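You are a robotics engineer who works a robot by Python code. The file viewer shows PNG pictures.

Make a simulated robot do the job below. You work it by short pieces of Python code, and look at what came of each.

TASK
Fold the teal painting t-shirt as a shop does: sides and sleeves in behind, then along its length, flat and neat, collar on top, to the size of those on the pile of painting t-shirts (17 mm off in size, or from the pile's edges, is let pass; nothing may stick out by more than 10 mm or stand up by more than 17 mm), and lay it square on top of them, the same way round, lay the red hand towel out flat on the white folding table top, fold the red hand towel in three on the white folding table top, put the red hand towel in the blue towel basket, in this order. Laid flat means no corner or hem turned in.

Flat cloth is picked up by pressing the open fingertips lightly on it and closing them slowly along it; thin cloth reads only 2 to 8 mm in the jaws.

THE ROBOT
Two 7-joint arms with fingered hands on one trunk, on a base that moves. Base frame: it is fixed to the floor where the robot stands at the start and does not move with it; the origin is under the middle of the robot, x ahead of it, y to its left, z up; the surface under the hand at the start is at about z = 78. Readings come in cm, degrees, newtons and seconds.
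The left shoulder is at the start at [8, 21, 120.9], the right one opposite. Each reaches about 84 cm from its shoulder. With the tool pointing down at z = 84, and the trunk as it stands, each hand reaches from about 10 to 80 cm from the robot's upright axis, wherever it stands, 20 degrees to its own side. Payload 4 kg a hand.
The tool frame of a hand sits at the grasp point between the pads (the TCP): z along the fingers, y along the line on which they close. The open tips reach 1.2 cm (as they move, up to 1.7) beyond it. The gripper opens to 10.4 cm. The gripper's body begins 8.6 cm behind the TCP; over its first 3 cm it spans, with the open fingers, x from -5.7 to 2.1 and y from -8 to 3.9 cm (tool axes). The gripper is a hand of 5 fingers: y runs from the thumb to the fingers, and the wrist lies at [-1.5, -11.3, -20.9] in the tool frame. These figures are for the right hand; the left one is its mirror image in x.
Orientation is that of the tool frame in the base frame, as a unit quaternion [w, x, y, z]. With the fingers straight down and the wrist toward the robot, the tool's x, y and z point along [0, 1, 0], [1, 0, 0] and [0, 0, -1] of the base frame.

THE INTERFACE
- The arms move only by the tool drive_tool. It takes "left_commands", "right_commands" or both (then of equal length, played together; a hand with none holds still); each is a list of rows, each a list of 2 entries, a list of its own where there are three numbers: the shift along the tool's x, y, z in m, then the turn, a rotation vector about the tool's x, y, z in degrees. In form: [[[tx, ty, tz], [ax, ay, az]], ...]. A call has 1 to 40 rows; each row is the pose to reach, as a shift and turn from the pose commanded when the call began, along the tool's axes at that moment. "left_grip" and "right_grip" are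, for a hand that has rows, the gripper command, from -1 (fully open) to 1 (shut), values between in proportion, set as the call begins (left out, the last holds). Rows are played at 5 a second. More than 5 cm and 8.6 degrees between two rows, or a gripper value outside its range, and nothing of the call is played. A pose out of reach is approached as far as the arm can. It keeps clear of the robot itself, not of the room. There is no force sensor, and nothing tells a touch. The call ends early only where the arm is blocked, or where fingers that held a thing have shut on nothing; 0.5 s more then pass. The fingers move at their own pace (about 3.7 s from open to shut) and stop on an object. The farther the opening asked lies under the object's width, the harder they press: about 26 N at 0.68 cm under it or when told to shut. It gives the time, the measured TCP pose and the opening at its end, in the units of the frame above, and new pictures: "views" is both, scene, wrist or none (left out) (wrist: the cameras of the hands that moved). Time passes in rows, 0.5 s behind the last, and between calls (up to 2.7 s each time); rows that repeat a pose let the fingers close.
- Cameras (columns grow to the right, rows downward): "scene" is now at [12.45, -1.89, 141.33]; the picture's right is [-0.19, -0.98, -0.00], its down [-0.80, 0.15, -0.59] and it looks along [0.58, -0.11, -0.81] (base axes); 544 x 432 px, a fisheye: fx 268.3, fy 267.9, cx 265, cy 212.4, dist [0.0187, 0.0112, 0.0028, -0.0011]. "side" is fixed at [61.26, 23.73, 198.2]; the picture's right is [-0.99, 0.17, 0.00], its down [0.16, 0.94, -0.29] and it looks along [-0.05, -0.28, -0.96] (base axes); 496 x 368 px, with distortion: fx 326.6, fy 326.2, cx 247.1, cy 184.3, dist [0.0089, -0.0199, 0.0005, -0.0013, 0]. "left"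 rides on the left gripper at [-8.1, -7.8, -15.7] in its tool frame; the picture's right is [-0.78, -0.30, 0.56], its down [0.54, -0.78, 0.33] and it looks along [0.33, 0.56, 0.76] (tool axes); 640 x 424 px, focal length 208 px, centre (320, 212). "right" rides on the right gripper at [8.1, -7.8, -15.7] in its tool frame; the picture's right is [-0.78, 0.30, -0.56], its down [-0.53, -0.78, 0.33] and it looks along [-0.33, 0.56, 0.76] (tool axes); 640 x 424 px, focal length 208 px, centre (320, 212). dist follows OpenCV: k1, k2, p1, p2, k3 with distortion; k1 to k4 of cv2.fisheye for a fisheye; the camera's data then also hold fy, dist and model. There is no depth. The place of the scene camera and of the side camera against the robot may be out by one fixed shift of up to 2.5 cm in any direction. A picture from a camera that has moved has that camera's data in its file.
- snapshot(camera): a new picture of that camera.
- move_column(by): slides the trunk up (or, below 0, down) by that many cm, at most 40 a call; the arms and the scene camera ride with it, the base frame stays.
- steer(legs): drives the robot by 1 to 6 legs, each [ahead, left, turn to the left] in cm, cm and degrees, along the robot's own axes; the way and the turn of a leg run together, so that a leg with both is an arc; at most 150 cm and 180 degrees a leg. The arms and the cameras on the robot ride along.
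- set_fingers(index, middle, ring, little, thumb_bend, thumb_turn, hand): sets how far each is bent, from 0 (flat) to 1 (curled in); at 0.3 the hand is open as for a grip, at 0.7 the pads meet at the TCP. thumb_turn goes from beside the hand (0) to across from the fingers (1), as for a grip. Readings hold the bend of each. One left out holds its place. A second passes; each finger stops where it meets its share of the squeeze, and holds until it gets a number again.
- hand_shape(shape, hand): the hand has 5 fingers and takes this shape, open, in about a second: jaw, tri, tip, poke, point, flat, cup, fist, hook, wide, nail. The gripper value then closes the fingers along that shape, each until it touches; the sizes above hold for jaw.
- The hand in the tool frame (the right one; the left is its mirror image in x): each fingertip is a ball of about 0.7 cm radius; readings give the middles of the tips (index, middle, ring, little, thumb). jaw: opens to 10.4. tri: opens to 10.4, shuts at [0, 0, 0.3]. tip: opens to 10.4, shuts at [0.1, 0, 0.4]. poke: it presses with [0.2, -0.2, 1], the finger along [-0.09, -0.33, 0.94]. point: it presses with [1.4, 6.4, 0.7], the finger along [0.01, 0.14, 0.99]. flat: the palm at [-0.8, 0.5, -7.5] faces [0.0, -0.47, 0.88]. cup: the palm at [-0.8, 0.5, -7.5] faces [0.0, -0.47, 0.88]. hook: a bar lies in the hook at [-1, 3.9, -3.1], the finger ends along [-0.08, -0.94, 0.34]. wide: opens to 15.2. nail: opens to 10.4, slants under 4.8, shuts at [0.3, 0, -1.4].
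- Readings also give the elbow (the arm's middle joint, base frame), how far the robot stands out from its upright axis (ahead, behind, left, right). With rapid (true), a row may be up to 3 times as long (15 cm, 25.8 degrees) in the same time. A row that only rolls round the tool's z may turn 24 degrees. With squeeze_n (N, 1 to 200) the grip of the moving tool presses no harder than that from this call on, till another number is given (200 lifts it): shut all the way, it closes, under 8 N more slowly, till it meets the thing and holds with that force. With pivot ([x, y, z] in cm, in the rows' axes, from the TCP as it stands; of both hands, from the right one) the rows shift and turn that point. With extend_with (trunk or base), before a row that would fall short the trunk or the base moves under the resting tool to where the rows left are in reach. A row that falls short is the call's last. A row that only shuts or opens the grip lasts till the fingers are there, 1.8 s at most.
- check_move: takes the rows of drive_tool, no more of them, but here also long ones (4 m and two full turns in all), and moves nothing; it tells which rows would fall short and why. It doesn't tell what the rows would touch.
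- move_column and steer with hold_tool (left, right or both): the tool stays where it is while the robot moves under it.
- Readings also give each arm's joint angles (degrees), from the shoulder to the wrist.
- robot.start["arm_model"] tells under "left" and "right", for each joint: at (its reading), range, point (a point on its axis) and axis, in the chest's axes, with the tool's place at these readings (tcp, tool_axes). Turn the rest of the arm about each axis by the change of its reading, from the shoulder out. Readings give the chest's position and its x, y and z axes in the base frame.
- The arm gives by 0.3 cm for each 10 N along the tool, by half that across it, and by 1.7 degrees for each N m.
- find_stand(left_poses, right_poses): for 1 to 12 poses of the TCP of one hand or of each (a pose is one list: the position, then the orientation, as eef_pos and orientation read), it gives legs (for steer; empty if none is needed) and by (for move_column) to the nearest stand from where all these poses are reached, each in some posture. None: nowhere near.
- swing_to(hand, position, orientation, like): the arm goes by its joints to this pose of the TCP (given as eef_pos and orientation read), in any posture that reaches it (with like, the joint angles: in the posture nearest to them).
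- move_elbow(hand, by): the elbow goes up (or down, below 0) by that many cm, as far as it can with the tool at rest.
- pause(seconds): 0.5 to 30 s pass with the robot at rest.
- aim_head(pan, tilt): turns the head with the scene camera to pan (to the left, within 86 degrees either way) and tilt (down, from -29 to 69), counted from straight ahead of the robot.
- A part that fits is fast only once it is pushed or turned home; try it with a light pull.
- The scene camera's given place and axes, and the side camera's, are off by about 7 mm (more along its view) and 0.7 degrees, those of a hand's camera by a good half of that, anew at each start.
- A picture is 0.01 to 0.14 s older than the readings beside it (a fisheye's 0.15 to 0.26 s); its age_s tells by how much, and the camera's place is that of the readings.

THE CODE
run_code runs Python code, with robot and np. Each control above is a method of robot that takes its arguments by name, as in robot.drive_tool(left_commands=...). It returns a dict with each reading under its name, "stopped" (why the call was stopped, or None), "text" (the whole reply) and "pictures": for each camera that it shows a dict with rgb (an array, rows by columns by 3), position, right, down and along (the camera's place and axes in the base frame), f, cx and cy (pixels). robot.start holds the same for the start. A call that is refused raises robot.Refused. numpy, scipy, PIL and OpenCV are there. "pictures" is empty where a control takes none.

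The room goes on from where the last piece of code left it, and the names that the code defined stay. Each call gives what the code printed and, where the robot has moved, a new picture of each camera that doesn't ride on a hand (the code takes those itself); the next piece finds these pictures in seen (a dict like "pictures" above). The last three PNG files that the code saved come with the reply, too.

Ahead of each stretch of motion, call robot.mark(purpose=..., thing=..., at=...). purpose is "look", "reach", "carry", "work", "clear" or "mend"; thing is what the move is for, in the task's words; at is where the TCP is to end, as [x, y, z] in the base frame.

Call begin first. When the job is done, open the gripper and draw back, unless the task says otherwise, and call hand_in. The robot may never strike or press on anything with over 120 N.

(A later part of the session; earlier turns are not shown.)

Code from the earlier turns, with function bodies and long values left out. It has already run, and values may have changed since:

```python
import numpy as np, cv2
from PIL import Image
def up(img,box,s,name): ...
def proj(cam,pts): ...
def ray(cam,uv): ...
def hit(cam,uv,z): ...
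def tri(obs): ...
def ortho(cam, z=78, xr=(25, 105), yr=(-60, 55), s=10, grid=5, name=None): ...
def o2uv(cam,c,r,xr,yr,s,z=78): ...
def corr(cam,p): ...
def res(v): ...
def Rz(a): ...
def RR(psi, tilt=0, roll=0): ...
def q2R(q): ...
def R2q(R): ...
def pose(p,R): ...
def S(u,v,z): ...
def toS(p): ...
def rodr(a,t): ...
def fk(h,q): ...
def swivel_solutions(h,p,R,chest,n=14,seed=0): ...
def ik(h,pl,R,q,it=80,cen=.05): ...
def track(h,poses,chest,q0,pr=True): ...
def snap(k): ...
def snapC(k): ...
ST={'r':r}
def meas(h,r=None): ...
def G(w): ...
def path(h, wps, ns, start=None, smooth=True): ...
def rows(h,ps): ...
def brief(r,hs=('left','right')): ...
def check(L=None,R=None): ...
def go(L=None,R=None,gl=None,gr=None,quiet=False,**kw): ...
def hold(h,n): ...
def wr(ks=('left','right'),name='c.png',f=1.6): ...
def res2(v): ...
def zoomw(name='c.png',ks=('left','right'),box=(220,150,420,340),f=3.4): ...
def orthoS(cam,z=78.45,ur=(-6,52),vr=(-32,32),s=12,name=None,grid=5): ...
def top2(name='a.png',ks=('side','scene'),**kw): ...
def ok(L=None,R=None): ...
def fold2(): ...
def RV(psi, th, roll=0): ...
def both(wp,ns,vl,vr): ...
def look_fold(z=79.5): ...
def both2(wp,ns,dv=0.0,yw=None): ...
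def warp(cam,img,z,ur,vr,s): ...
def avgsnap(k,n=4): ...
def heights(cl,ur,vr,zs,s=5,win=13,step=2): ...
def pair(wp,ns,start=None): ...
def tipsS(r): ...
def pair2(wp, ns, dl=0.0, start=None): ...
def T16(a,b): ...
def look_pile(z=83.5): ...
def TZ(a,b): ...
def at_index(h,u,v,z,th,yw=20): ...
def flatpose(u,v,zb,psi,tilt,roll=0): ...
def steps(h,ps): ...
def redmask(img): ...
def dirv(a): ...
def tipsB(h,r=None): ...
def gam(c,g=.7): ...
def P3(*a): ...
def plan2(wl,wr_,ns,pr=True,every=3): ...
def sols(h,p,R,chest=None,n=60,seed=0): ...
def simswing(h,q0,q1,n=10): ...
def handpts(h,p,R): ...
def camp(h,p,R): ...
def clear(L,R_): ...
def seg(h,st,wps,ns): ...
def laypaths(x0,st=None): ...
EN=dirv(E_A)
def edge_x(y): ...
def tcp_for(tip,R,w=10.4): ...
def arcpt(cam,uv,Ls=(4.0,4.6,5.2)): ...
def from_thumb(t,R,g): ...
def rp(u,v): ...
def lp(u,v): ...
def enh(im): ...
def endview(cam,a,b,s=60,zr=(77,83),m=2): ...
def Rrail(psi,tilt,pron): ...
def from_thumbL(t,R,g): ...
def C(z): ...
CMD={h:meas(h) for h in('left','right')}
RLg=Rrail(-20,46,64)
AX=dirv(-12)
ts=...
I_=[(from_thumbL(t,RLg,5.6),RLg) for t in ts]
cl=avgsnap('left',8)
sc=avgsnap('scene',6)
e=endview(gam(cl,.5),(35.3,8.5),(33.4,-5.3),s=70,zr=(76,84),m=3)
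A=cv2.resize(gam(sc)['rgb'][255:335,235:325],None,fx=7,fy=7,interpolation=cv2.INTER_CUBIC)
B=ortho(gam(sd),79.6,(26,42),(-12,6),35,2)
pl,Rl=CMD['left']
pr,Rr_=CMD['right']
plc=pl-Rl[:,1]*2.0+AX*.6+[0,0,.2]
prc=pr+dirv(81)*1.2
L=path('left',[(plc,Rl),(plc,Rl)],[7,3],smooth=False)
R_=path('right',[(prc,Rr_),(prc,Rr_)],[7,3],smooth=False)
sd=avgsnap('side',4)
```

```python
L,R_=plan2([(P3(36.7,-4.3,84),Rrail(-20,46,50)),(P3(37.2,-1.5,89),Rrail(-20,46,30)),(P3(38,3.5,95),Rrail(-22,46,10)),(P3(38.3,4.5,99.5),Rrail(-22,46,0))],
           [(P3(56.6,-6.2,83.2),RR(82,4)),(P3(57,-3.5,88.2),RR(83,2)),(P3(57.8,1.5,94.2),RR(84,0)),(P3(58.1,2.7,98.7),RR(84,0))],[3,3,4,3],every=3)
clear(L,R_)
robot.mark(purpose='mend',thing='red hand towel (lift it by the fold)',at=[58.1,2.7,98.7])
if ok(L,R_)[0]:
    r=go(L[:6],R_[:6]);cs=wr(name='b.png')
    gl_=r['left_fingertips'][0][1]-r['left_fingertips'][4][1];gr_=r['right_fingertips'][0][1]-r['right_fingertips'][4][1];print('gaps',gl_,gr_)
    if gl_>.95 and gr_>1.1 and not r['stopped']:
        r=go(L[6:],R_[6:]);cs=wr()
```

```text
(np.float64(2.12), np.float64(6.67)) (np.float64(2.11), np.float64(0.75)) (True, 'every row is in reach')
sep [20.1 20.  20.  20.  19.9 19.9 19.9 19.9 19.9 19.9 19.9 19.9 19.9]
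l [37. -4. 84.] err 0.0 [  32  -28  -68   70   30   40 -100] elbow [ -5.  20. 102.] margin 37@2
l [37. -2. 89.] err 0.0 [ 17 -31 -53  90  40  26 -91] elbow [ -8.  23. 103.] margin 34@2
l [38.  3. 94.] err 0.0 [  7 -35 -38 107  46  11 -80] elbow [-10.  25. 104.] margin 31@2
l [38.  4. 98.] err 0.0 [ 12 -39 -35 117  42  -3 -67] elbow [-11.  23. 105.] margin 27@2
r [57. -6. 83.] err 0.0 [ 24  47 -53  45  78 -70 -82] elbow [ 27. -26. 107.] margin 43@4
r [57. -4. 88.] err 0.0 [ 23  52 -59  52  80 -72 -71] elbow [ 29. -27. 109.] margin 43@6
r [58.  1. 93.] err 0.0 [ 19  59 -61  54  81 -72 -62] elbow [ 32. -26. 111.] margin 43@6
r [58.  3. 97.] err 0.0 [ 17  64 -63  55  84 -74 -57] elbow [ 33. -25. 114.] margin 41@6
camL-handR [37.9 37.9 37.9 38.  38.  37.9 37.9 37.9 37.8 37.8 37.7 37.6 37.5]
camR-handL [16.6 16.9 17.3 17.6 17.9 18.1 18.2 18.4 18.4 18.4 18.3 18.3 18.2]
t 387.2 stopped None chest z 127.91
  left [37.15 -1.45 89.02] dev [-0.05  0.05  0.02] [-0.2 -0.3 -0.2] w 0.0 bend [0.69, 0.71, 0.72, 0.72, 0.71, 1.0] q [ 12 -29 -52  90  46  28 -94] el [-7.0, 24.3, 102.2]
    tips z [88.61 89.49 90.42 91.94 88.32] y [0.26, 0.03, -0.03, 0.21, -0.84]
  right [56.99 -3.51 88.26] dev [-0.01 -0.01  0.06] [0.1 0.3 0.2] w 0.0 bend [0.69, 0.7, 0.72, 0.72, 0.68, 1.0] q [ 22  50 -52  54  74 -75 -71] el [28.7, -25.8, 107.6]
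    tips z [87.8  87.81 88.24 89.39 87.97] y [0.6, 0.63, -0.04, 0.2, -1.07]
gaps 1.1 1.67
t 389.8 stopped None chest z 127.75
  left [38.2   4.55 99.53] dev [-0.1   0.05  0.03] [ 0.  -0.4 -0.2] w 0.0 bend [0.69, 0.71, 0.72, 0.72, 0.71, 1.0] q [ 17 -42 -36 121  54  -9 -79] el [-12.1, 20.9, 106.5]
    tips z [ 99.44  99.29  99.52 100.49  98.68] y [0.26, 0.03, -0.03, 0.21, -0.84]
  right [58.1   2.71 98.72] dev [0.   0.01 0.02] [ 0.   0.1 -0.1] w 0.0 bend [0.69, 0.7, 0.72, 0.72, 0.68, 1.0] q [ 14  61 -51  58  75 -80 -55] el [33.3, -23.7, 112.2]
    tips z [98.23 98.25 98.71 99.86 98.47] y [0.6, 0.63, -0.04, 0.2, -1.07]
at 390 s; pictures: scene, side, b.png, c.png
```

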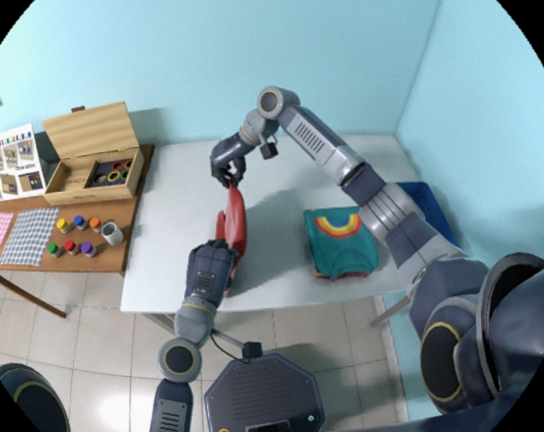

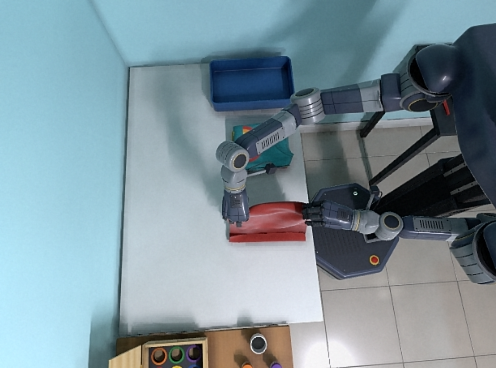

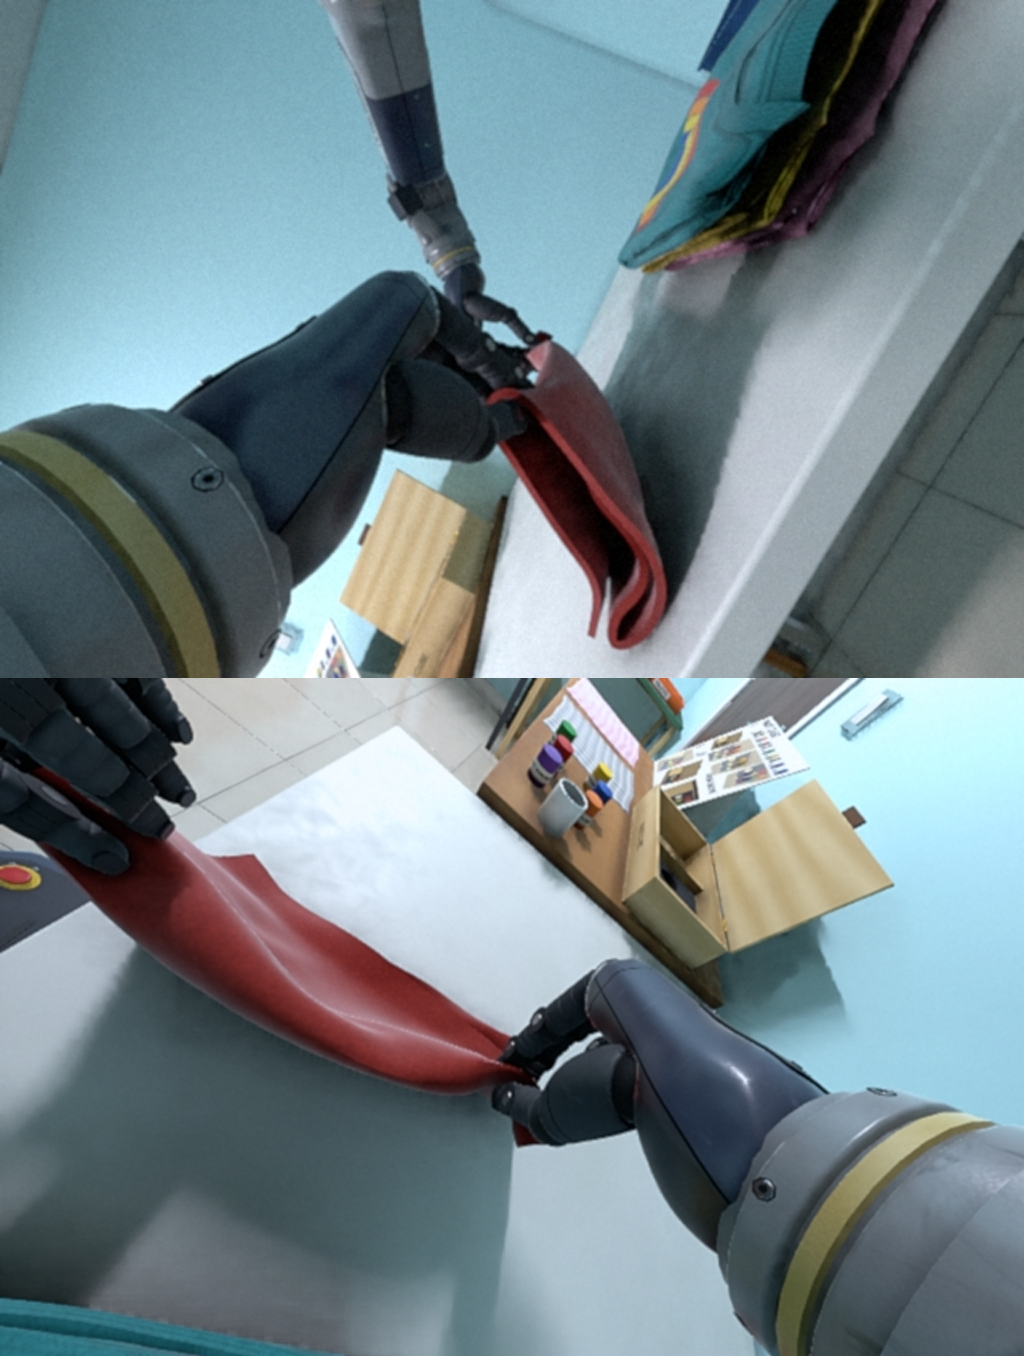

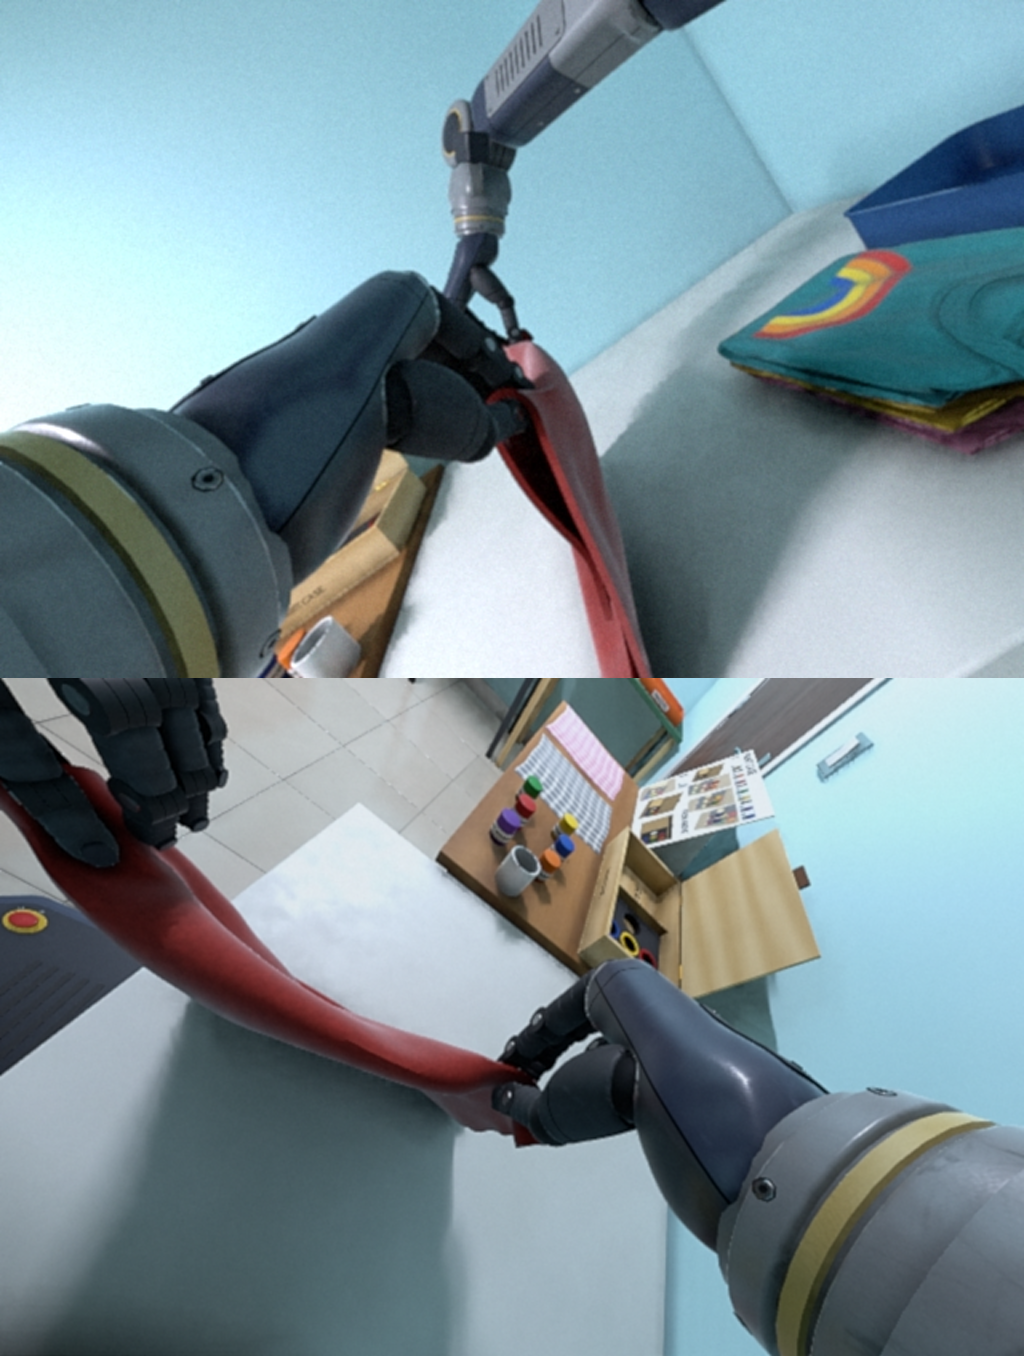

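```python
sd=avgsnap('side',10);sc=avgsnap('scene',6);cl=avgsnap('left',6);cr=avgsnap('right',6)
a=ortho(gam(sd),78.5,(28,68),(-10,18),24,2)
A=cv2.resize(gam(sc)['rgb'][175:305,190:270],None,fx=960/130,fy=960/130,interpolation=cv2.INTER_CUBIC)
Image.fromarray(np.hstack([a,A[:a.shape[0]]])).save('a.png')
B=cv2.resize(gam(cl,.55)['rgb'][200:424,290:440],None,fx=4.3,fy=4.3,interpolation=cv2.INTER_CUBIC)
Image.fromarray(B).save('b.png')
```

```text
at 390 s; pictures: a.png, b.png
```

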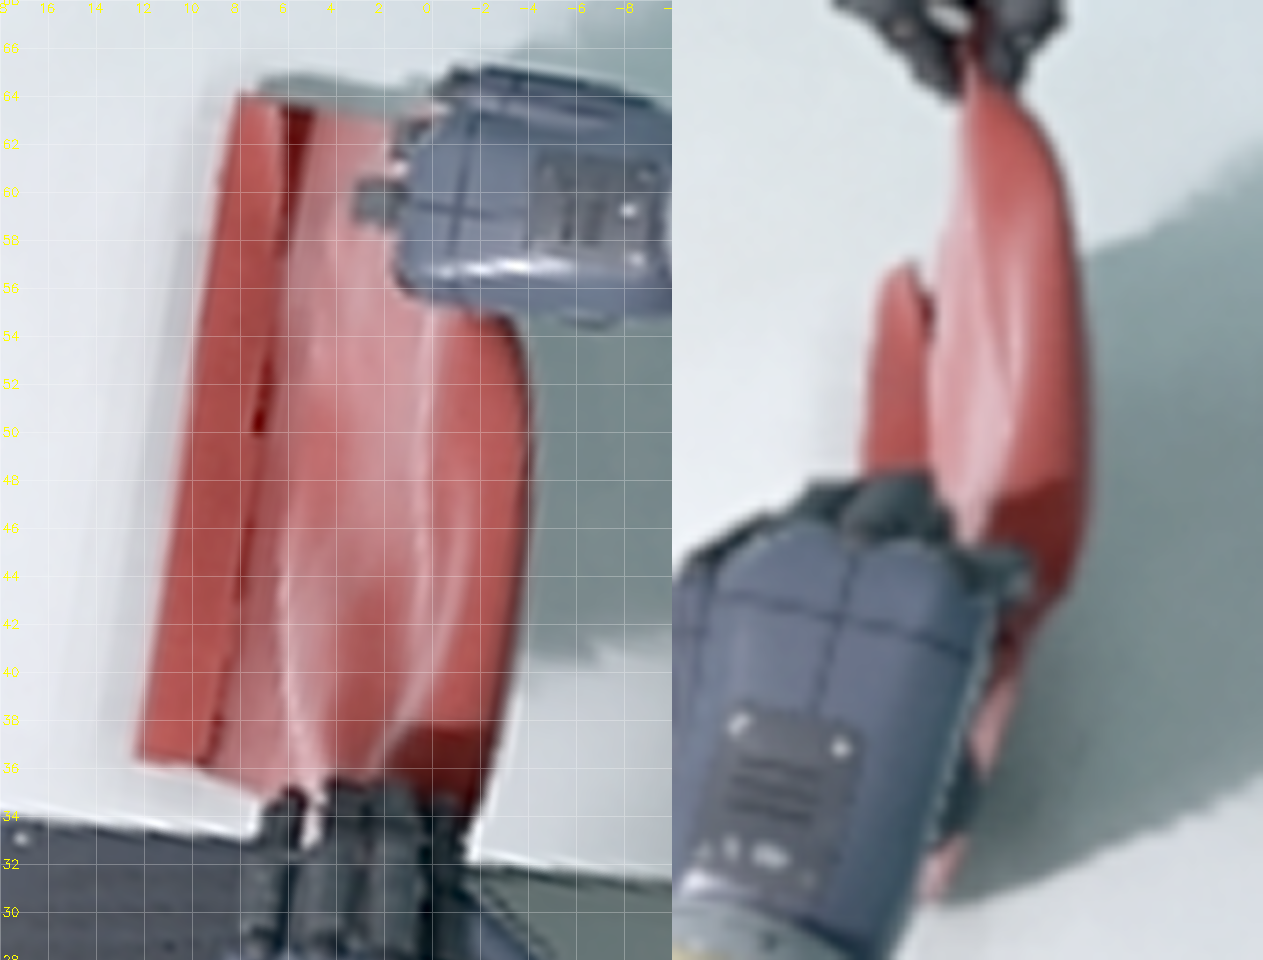

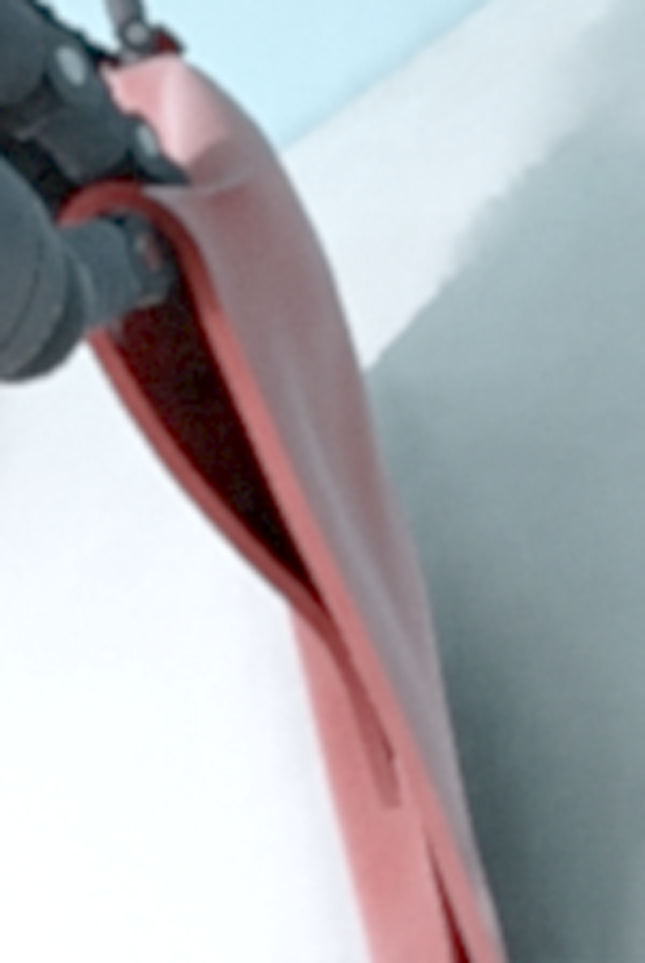

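```python
r=robot.move_column(by=12);ST['r']=r;CMD={h:meas(h) for h in('left','right')};brief(r)
ch=np.array(ST['r']['chest position'])
sd=avgsnap('side',6);sc=avgsnap('scene',6);cl=avgsnap('left',6);cr=avgsnap('right',6)
a=ortho(gam(sd),80,(26,68),(-10,18),23,2)
A=cv2.resize(gam(sc)['rgb'][175:305,190:270],None,fx=966/130,fy=966/130,interpolation=cv2.INTER_CUBIC)
Image.fromarray(np.hstack([a,A[:a.shape[0]]])).save('a.png')
cs=wr()
```

```text
t 392.1 stopped None chest z 139.87
  left [ 38.27   4.58 111.46] dev [0. 0. 0.] [0. 0. 0.] w 0.0 bend [0.69, 0.71, 0.72, 0.72, 0.71, 1.0] q [ 18 -42 -36 120  59 -10 -84] el [-12.2, 20.4, 118.8]
    tips z [111.37 111.23 111.46 112.43 110.61] y [0.26, 0.03, -0.03, 0.21, -0.84]
  right [ 58.09   2.7  110.61] dev [0. 0. 0.] [0. 0. 0.] w 0.0 bend [0.69, 0.7, 0.72, 0.72, 0.68, 1.0] q [ 15  61 -52  58  75 -80 -55] el [33.2, -23.7, 124.2]
    tips z [110.12 110.14 110.6  111.74 110.36] y [0.6, 0.63, -0.04, 0.2, -1.07]
at 394 s; pictures: scene, side, a.png, c.png
```

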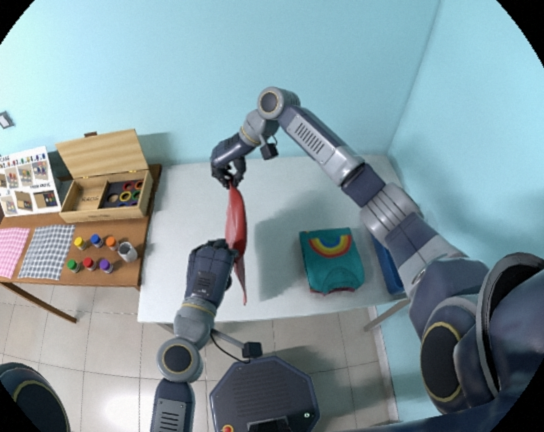

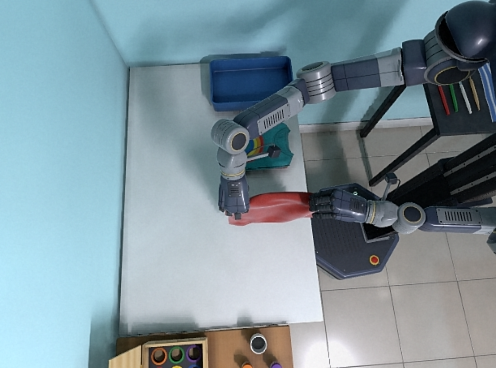

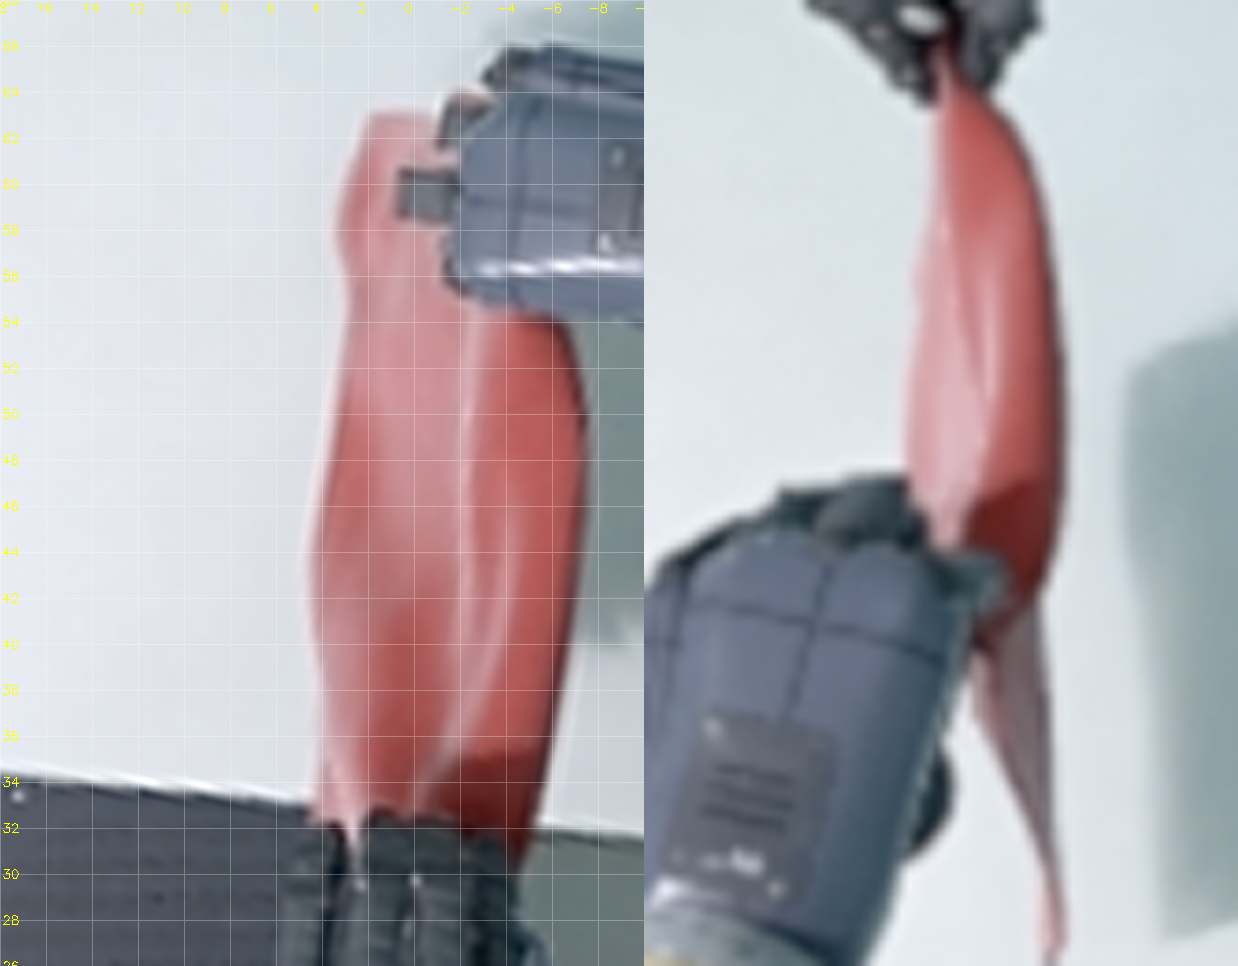

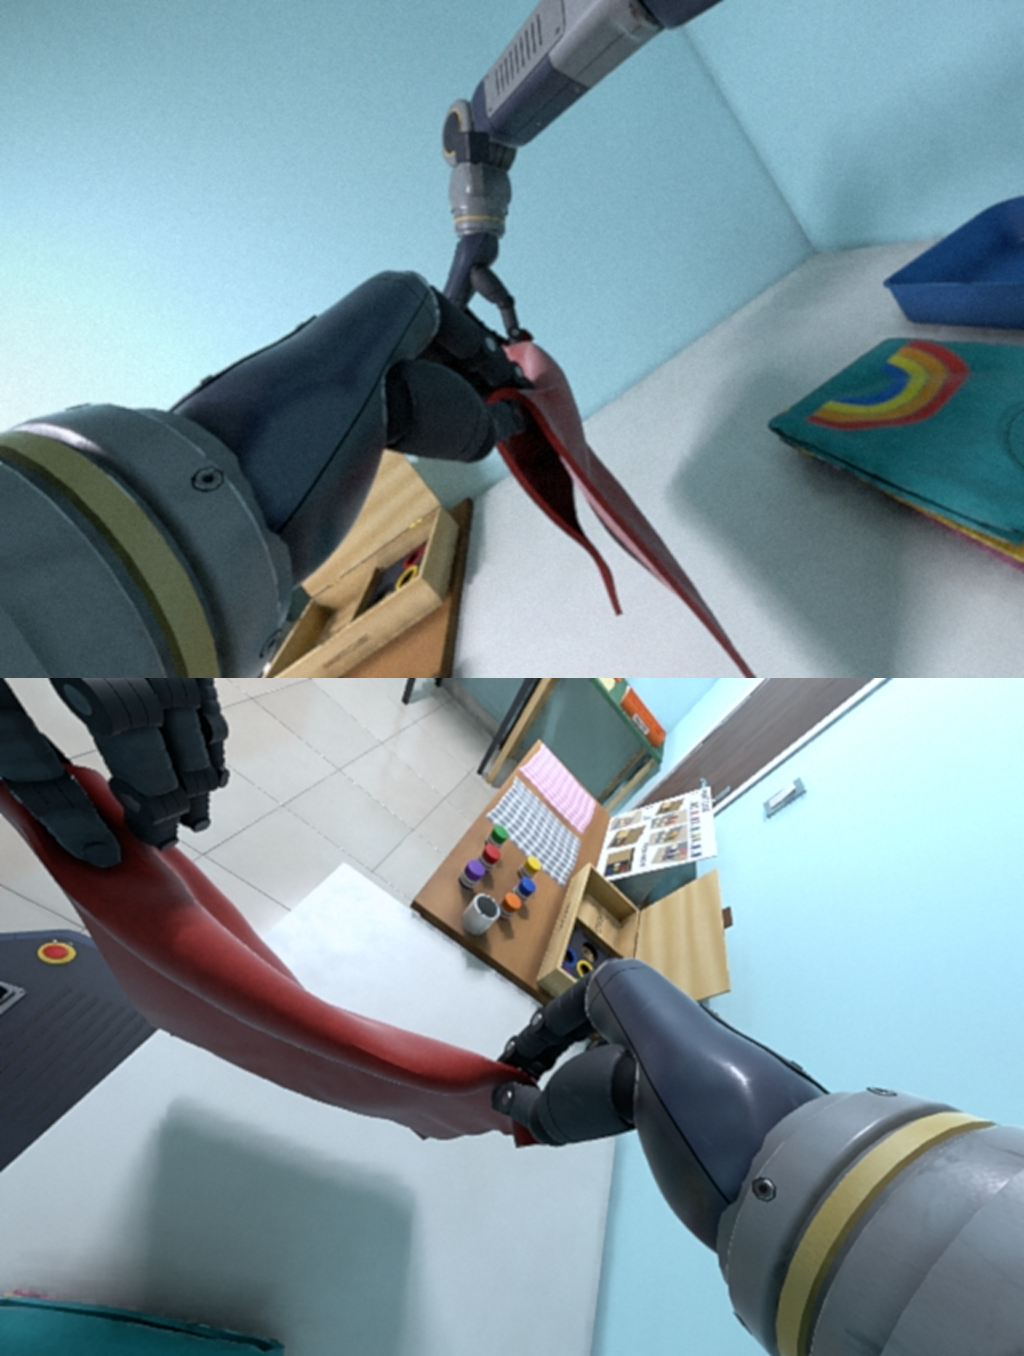

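```python
sd=avgsnap('side',8);sc=avgsnap('scene',8);cl=avgsnap('left',8);cr=avgsnap('right',8)
A=cv2.resize(gam(cr)['rgb'][170:310,60:340],None,fx=5,fy=5,interpolation=cv2.INTER_CUBIC)
Image.fromarray(A).save('a.png')
A=cv2.resize(gam(sc)['rgb'][260:320,215:265],None,fx=10,fy=10,interpolation=cv2.INTER_CUBIC)
B=cv2.resize(gam(cl,.5)['rgb'][274:424,310:480],None,fx=4,fy=4,interpolation=cv2.INTER_CUBIC)
Image.fromarray(np.hstack([A,B])).save('b.png')
print(tri([(sc,(245,305)),(cr,(100,220))]))
print(cl['position'],cr['position'])
```

```text
(array([35.12078702,  3.93975298, 85.16861368]), [array([0.3, 0. ]), array([ 0.6, -0.4])])
[ 19.7944159    3.30890046 116.55963543] [ 49.12115639  -4.32672506 126.73082915]
at 394 s; pictures: a.png, b.png
```

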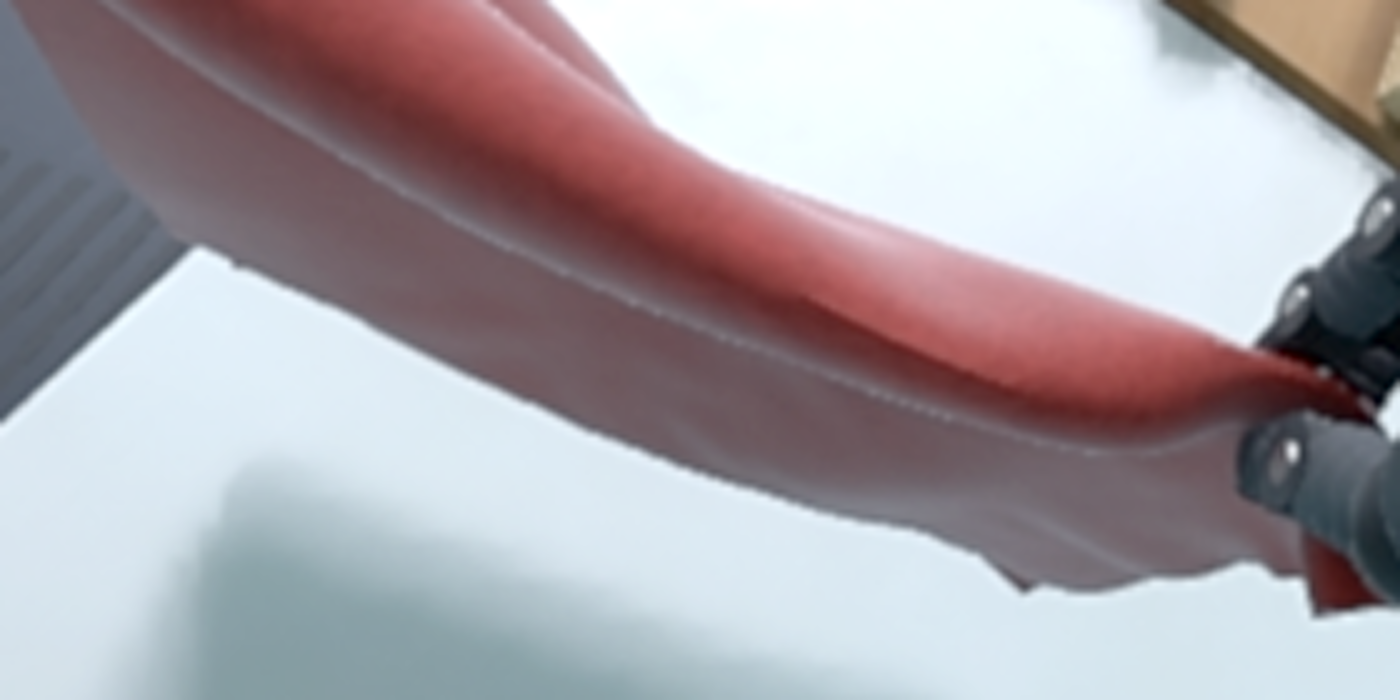

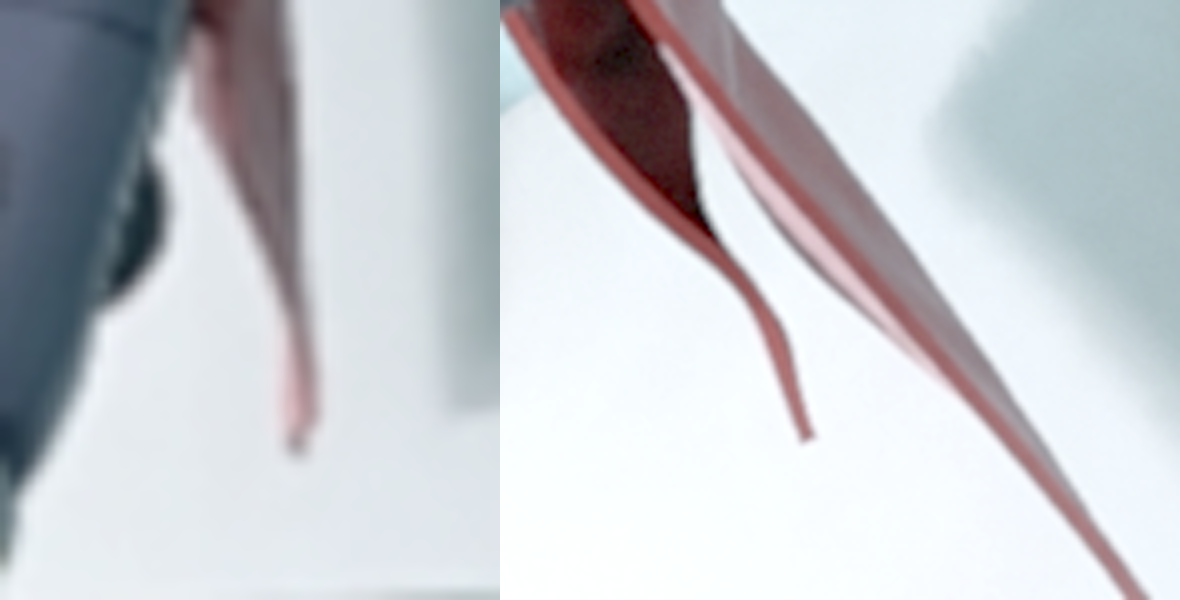

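```python
Xn,e=tri([(sc,(244.2,304.8)),(cr,(107,222.8))]);print('L near',Xn.round(2),e)
d=ray(cr,(264.8,287.6));p=np.asarray(cr['position'])
for z in (80,81,82,83,84): X=p+d*(z-p[2])/d[2];print('L far',X.round(1),np.linalg.norm(X-Xn).round(1))
d=ray(cl,(386.6,383.6));p=np.asarray(cl['position'])
for x in (35,35.7,36.4,37): X=p+d*(x-p[0])/d[0];print('S near',X.round(1))
print(tipsB('left'),tipsB('right'))
for uv in ((250,278),(230,273),(200,262),(160,248),(130,234)):
    d=ray(cr,uv);p=np.asarray(cr['position']);print((p+d*(81.5-p[2])/d[2]).round(1))
```

```text
L near [35.6   4.17 83.87] [array([0.4, 0.1]), array([ 0.7, -0.5])]
L far [64.   3.2 80. ] 28.7
L far [63.7  3.  81. ] 28.2
L far [63.3  2.8 82. ] 27.8
L far [63.   2.7 83. ] 27.5
L far [62.7  2.5 84. ] 27.2
S near [ 35.    6.8 100.2]
S near [35.7  7.  99.4]
S near [36.4  7.1 98.7]
S near [37.   7.2 98. ]
[[ 38.4   3.8 111.4]
 [ 39.1   5.7 111.2]
 [ 39.3   7.2 111.5]
 [ 39.2   8.7 112.4]
 [ 38.    4.8 110.6]] [[ 57.5   3.4 110.1]
 [ 59.1   3.2 110.1]
 [ 60.9   2.4 110.6]
 [ 62.4   2.4 111.7]
 [ 57.8   1.6 110.4]]
[59.8  3.7 81.5]
[55.8  3.4 81.5]
[50.   3.5 81.5]
[43.2  3.5 81.5]
[38.3  4.1 81.5]
at 394 s; pictures: none, as the robot has not moved
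```

```python
LD=np.array([.094,.996,0.])
pl,Rl=CMD['left'];pr,Rr_=CMD['right'];pl0,pr0=pl.copy(),pr.copy()
dn=[(3.2,-2.4,0),(3.2,-4.3,4),(-.3,-6.2,8),(-4.2,-8.6,12),(-8.2,-12.6,16),(-11.6,-17.4,20)]
sh=-.5*EN
L,R_=plan2([(pl+sh+LD*a+[0,0,z],Rrail(-22,44,pn)) for a,z,pn in dn],[(pr+sh+LD*a+[0,0,z],RR(84,0)) for a,z,pn in dn],[3,2,3,2,3,4],every=3)
robot.mark(purpose='work',thing='red hand towel (lay the bottom third)',at=[float(v) for v in R_[-1][0].round(1)])
if ok(L,R_)[0]: r=go(L,R_)
sd=avgsnap('side',6);sc=avgsnap('scene',6)
a=ortho(gam(sd),78.4,(28,68),(-16,14),22,2);b=ortho(gam(sc),78.4,(28,68),(-16,14),22,2)
Image.fromarray(np.hstack([a,b])).save('a.png')
cs=wr()
```

```text
(np.float64(2.37), np.float64(2.0)) (np.float64(2.37), np.float64(0.08)) (True, 'every row is in reach')
sep [19.9 19.9 19.9 19.9 19.9 19.9 19.9 19.9 19.9 19.9 19.9 19.9 19.9 19.9
 19.9 19.9 19.9]
l [ 38.   8. 109.] err 0.0 [  4 -39 -23 120  51  -7 -66] elbow [-11.  25. 118.] margin 27@4
l [ 38.   7. 107.] err 0.0 [ -1 -36 -23 114  47   1 -65] elbow [-11.  27. 117.] margin 29@2
l [ 38.   2. 104.] err 0.0 [  9 -35 -37 106  43   8 -72] elbow [-10.  24. 116.] margin 30@2
l [ 37.  -2. 100.] err 0.0 [ 14 -30 -50  92  45  21 -79] elbow [ -7.  24. 114.] margin 36@2
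l [37. -5. 96.] err 0.0 [ 21 -24 -62  79  47  31 -81] elbow [ -4.  23. 113.] margin 42@2
r [ 58.   6. 108.] err 0.0 [ 11  62 -59  54  79 -73 -55] elbow [ 34. -23. 125.] margin 42@6
r [ 58.   5. 106.] err 0.0 [ 12  60 -60  52  80 -70 -58] elbow [ 33. -23. 124.] margin 44@6
r [ 57.   1. 103.] err 0.0 [ 19  57 -62  54  80 -71 -63] elbow [ 31. -26. 123.] margin 43@6
r [57. -4. 99.] err 0.0 [ 24  53 -62  51  81 -71 -72] elbow [ 29. -27. 121.] margin 43@6
r [57. -7. 96.] err 0.0 [ 25  50 -60  45  80 -71 -80] elbow [ 28. -27. 120.] margin 43@4
t 398.2 stopped None chest z 139.88
  left [36.57 -7.08 94.2 ] dev [-0.11 -0.15  0.14] [-0.3  0.6  0.2] w 0.0 bend [0.69, 0.71, 0.72, 0.72, 0.71, 1.0] q [ 19 -13 -76  71  66  43 -88] el [1.1, 25.6, 110.7]
    tips z [93.87 94.41 95.14 96.53 93.44] y [0.26, 0.03, -0.03, 0.21, -0.84]
  right [56.59 -8.85 93.35] dev [ 0.09 -0.04  0.14] [ 0.1 -0.3 -0.1] w 0.0 bend [0.69, 0.7, 0.72, 0.72, 0.68, 1.0] q [ 24  47 -52  43  73 -72 -85] el [27.3, -26.0, 118.5]
    tips z [92.86 92.89 93.37 94.53 93.1 ] y [0.6, 0.63, -0.04, 0.2, -1.07]
at 399 s; pictures: scene, side, a.png, c.png
```

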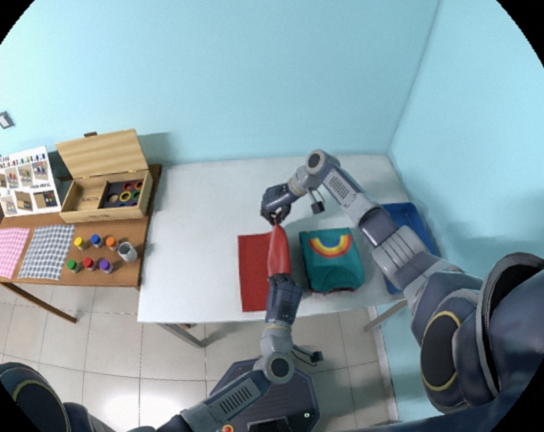

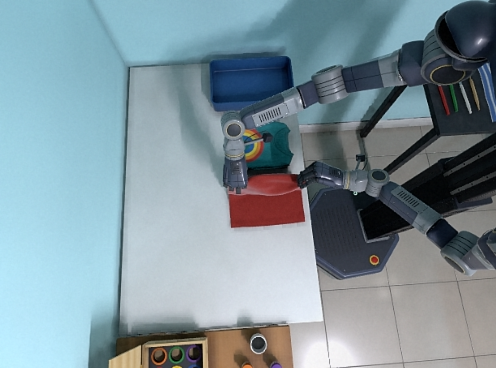

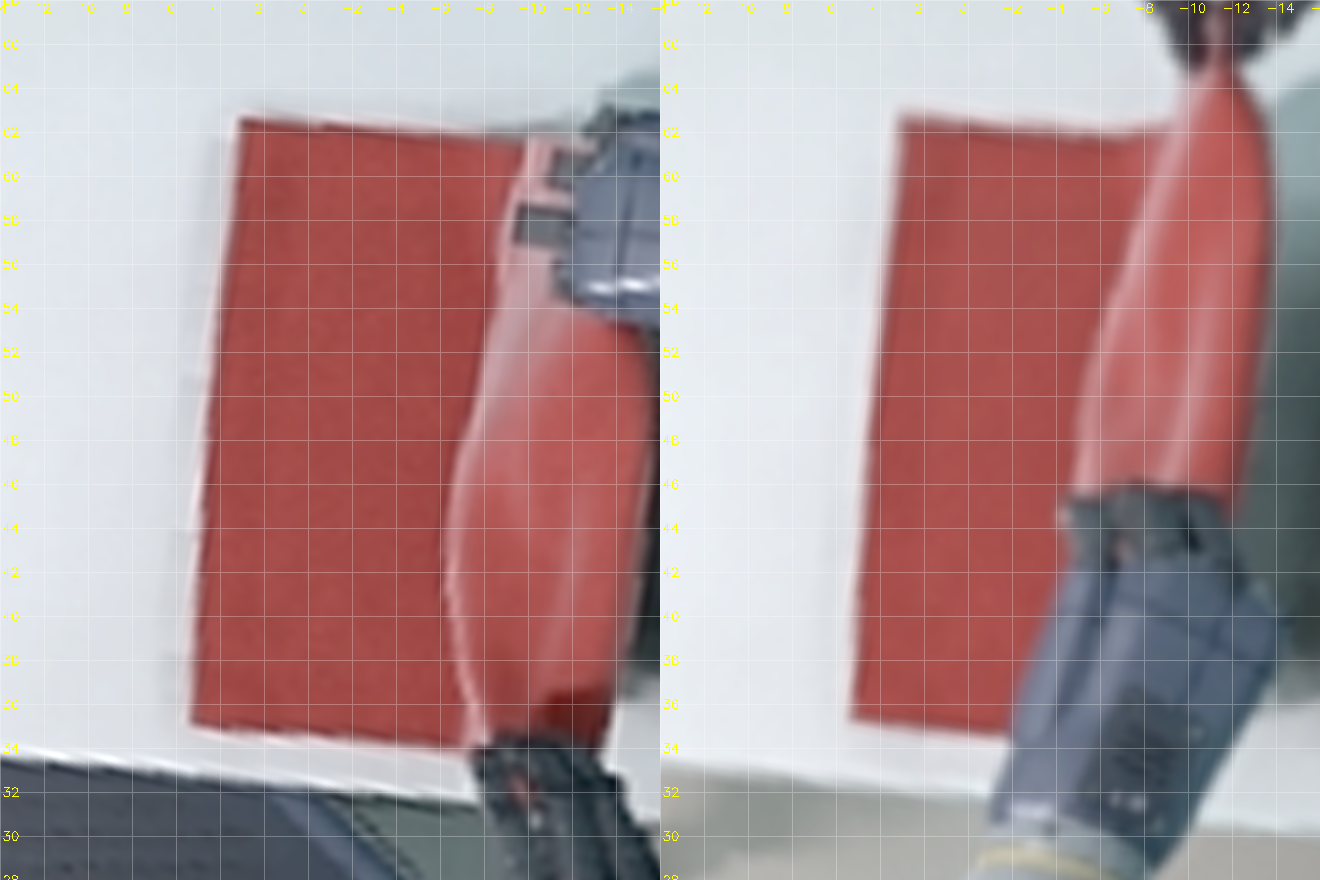

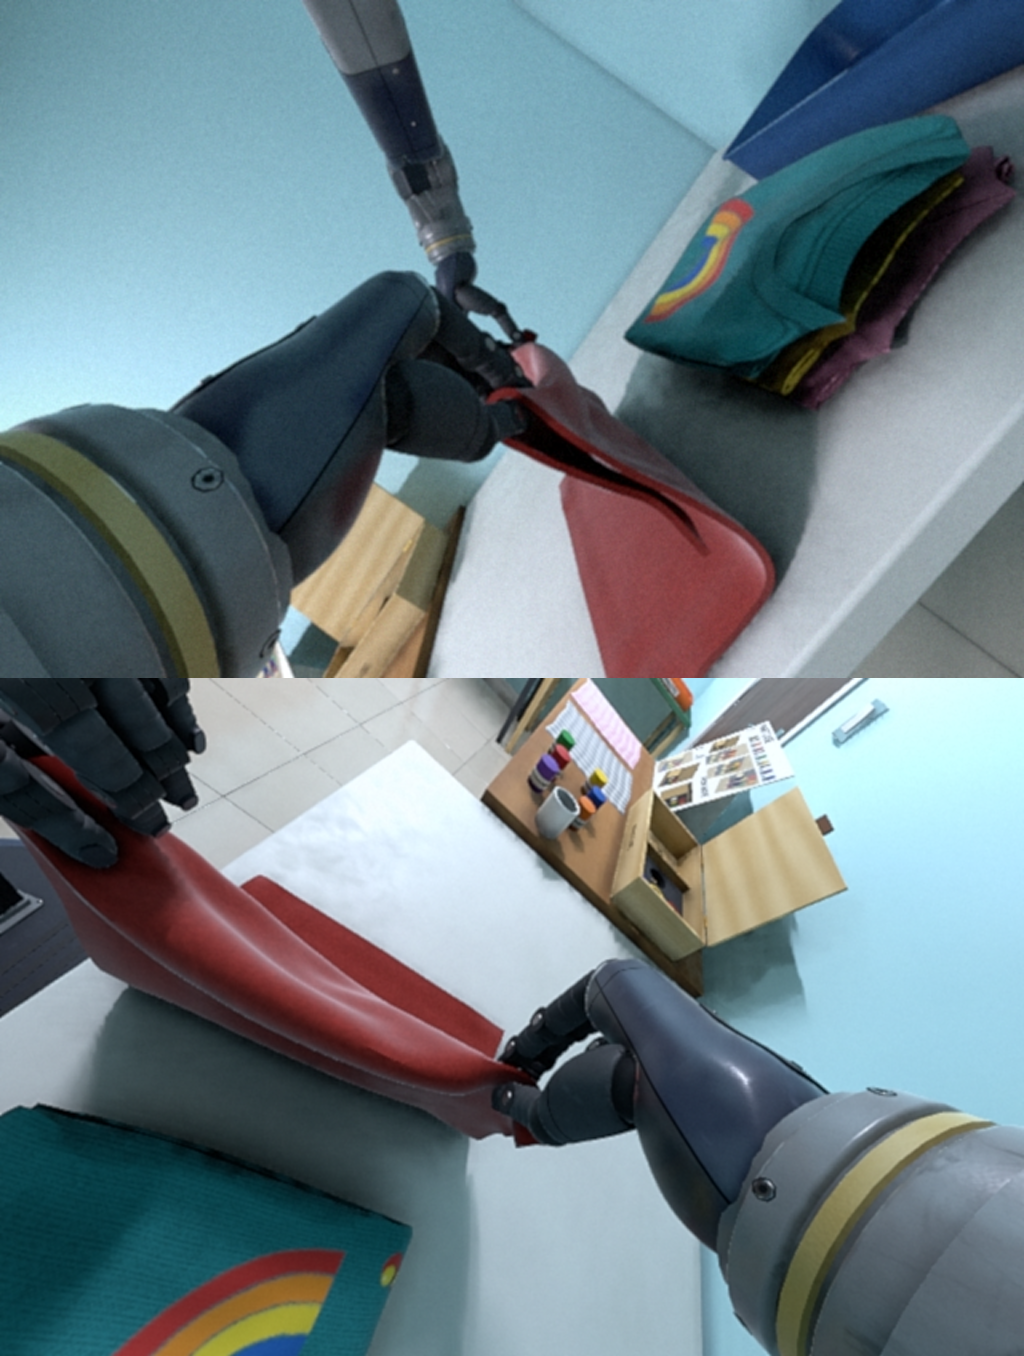

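```python
cl=avgsnap('left',10)
e=endview(gam(cl,.55),(35.1,5.3),(33.7,-9.6),s=48,zr=(76,97),m=3)
Image.fromarray(e).save('a.png')
print(cl['position'])
d=ray(cl,(704/1.6,551/1.6));p=np.asarray(cl['position'])
for x in (34,34.5,35,35.5,36): X=p+d*(x-p[0])/d[0];print('S near',X.round(1))
```

```text
[17.83079514 -9.88568793 97.00827643]
S near [34.  -6.4 82.2]
S near [34.5 -6.3 81.7]
S near [35.  -6.2 81.3]
S near [35.5 -6.1 80.8]
S near [36.  -6.  80.4]
at 399 s; pictures: a.png
```

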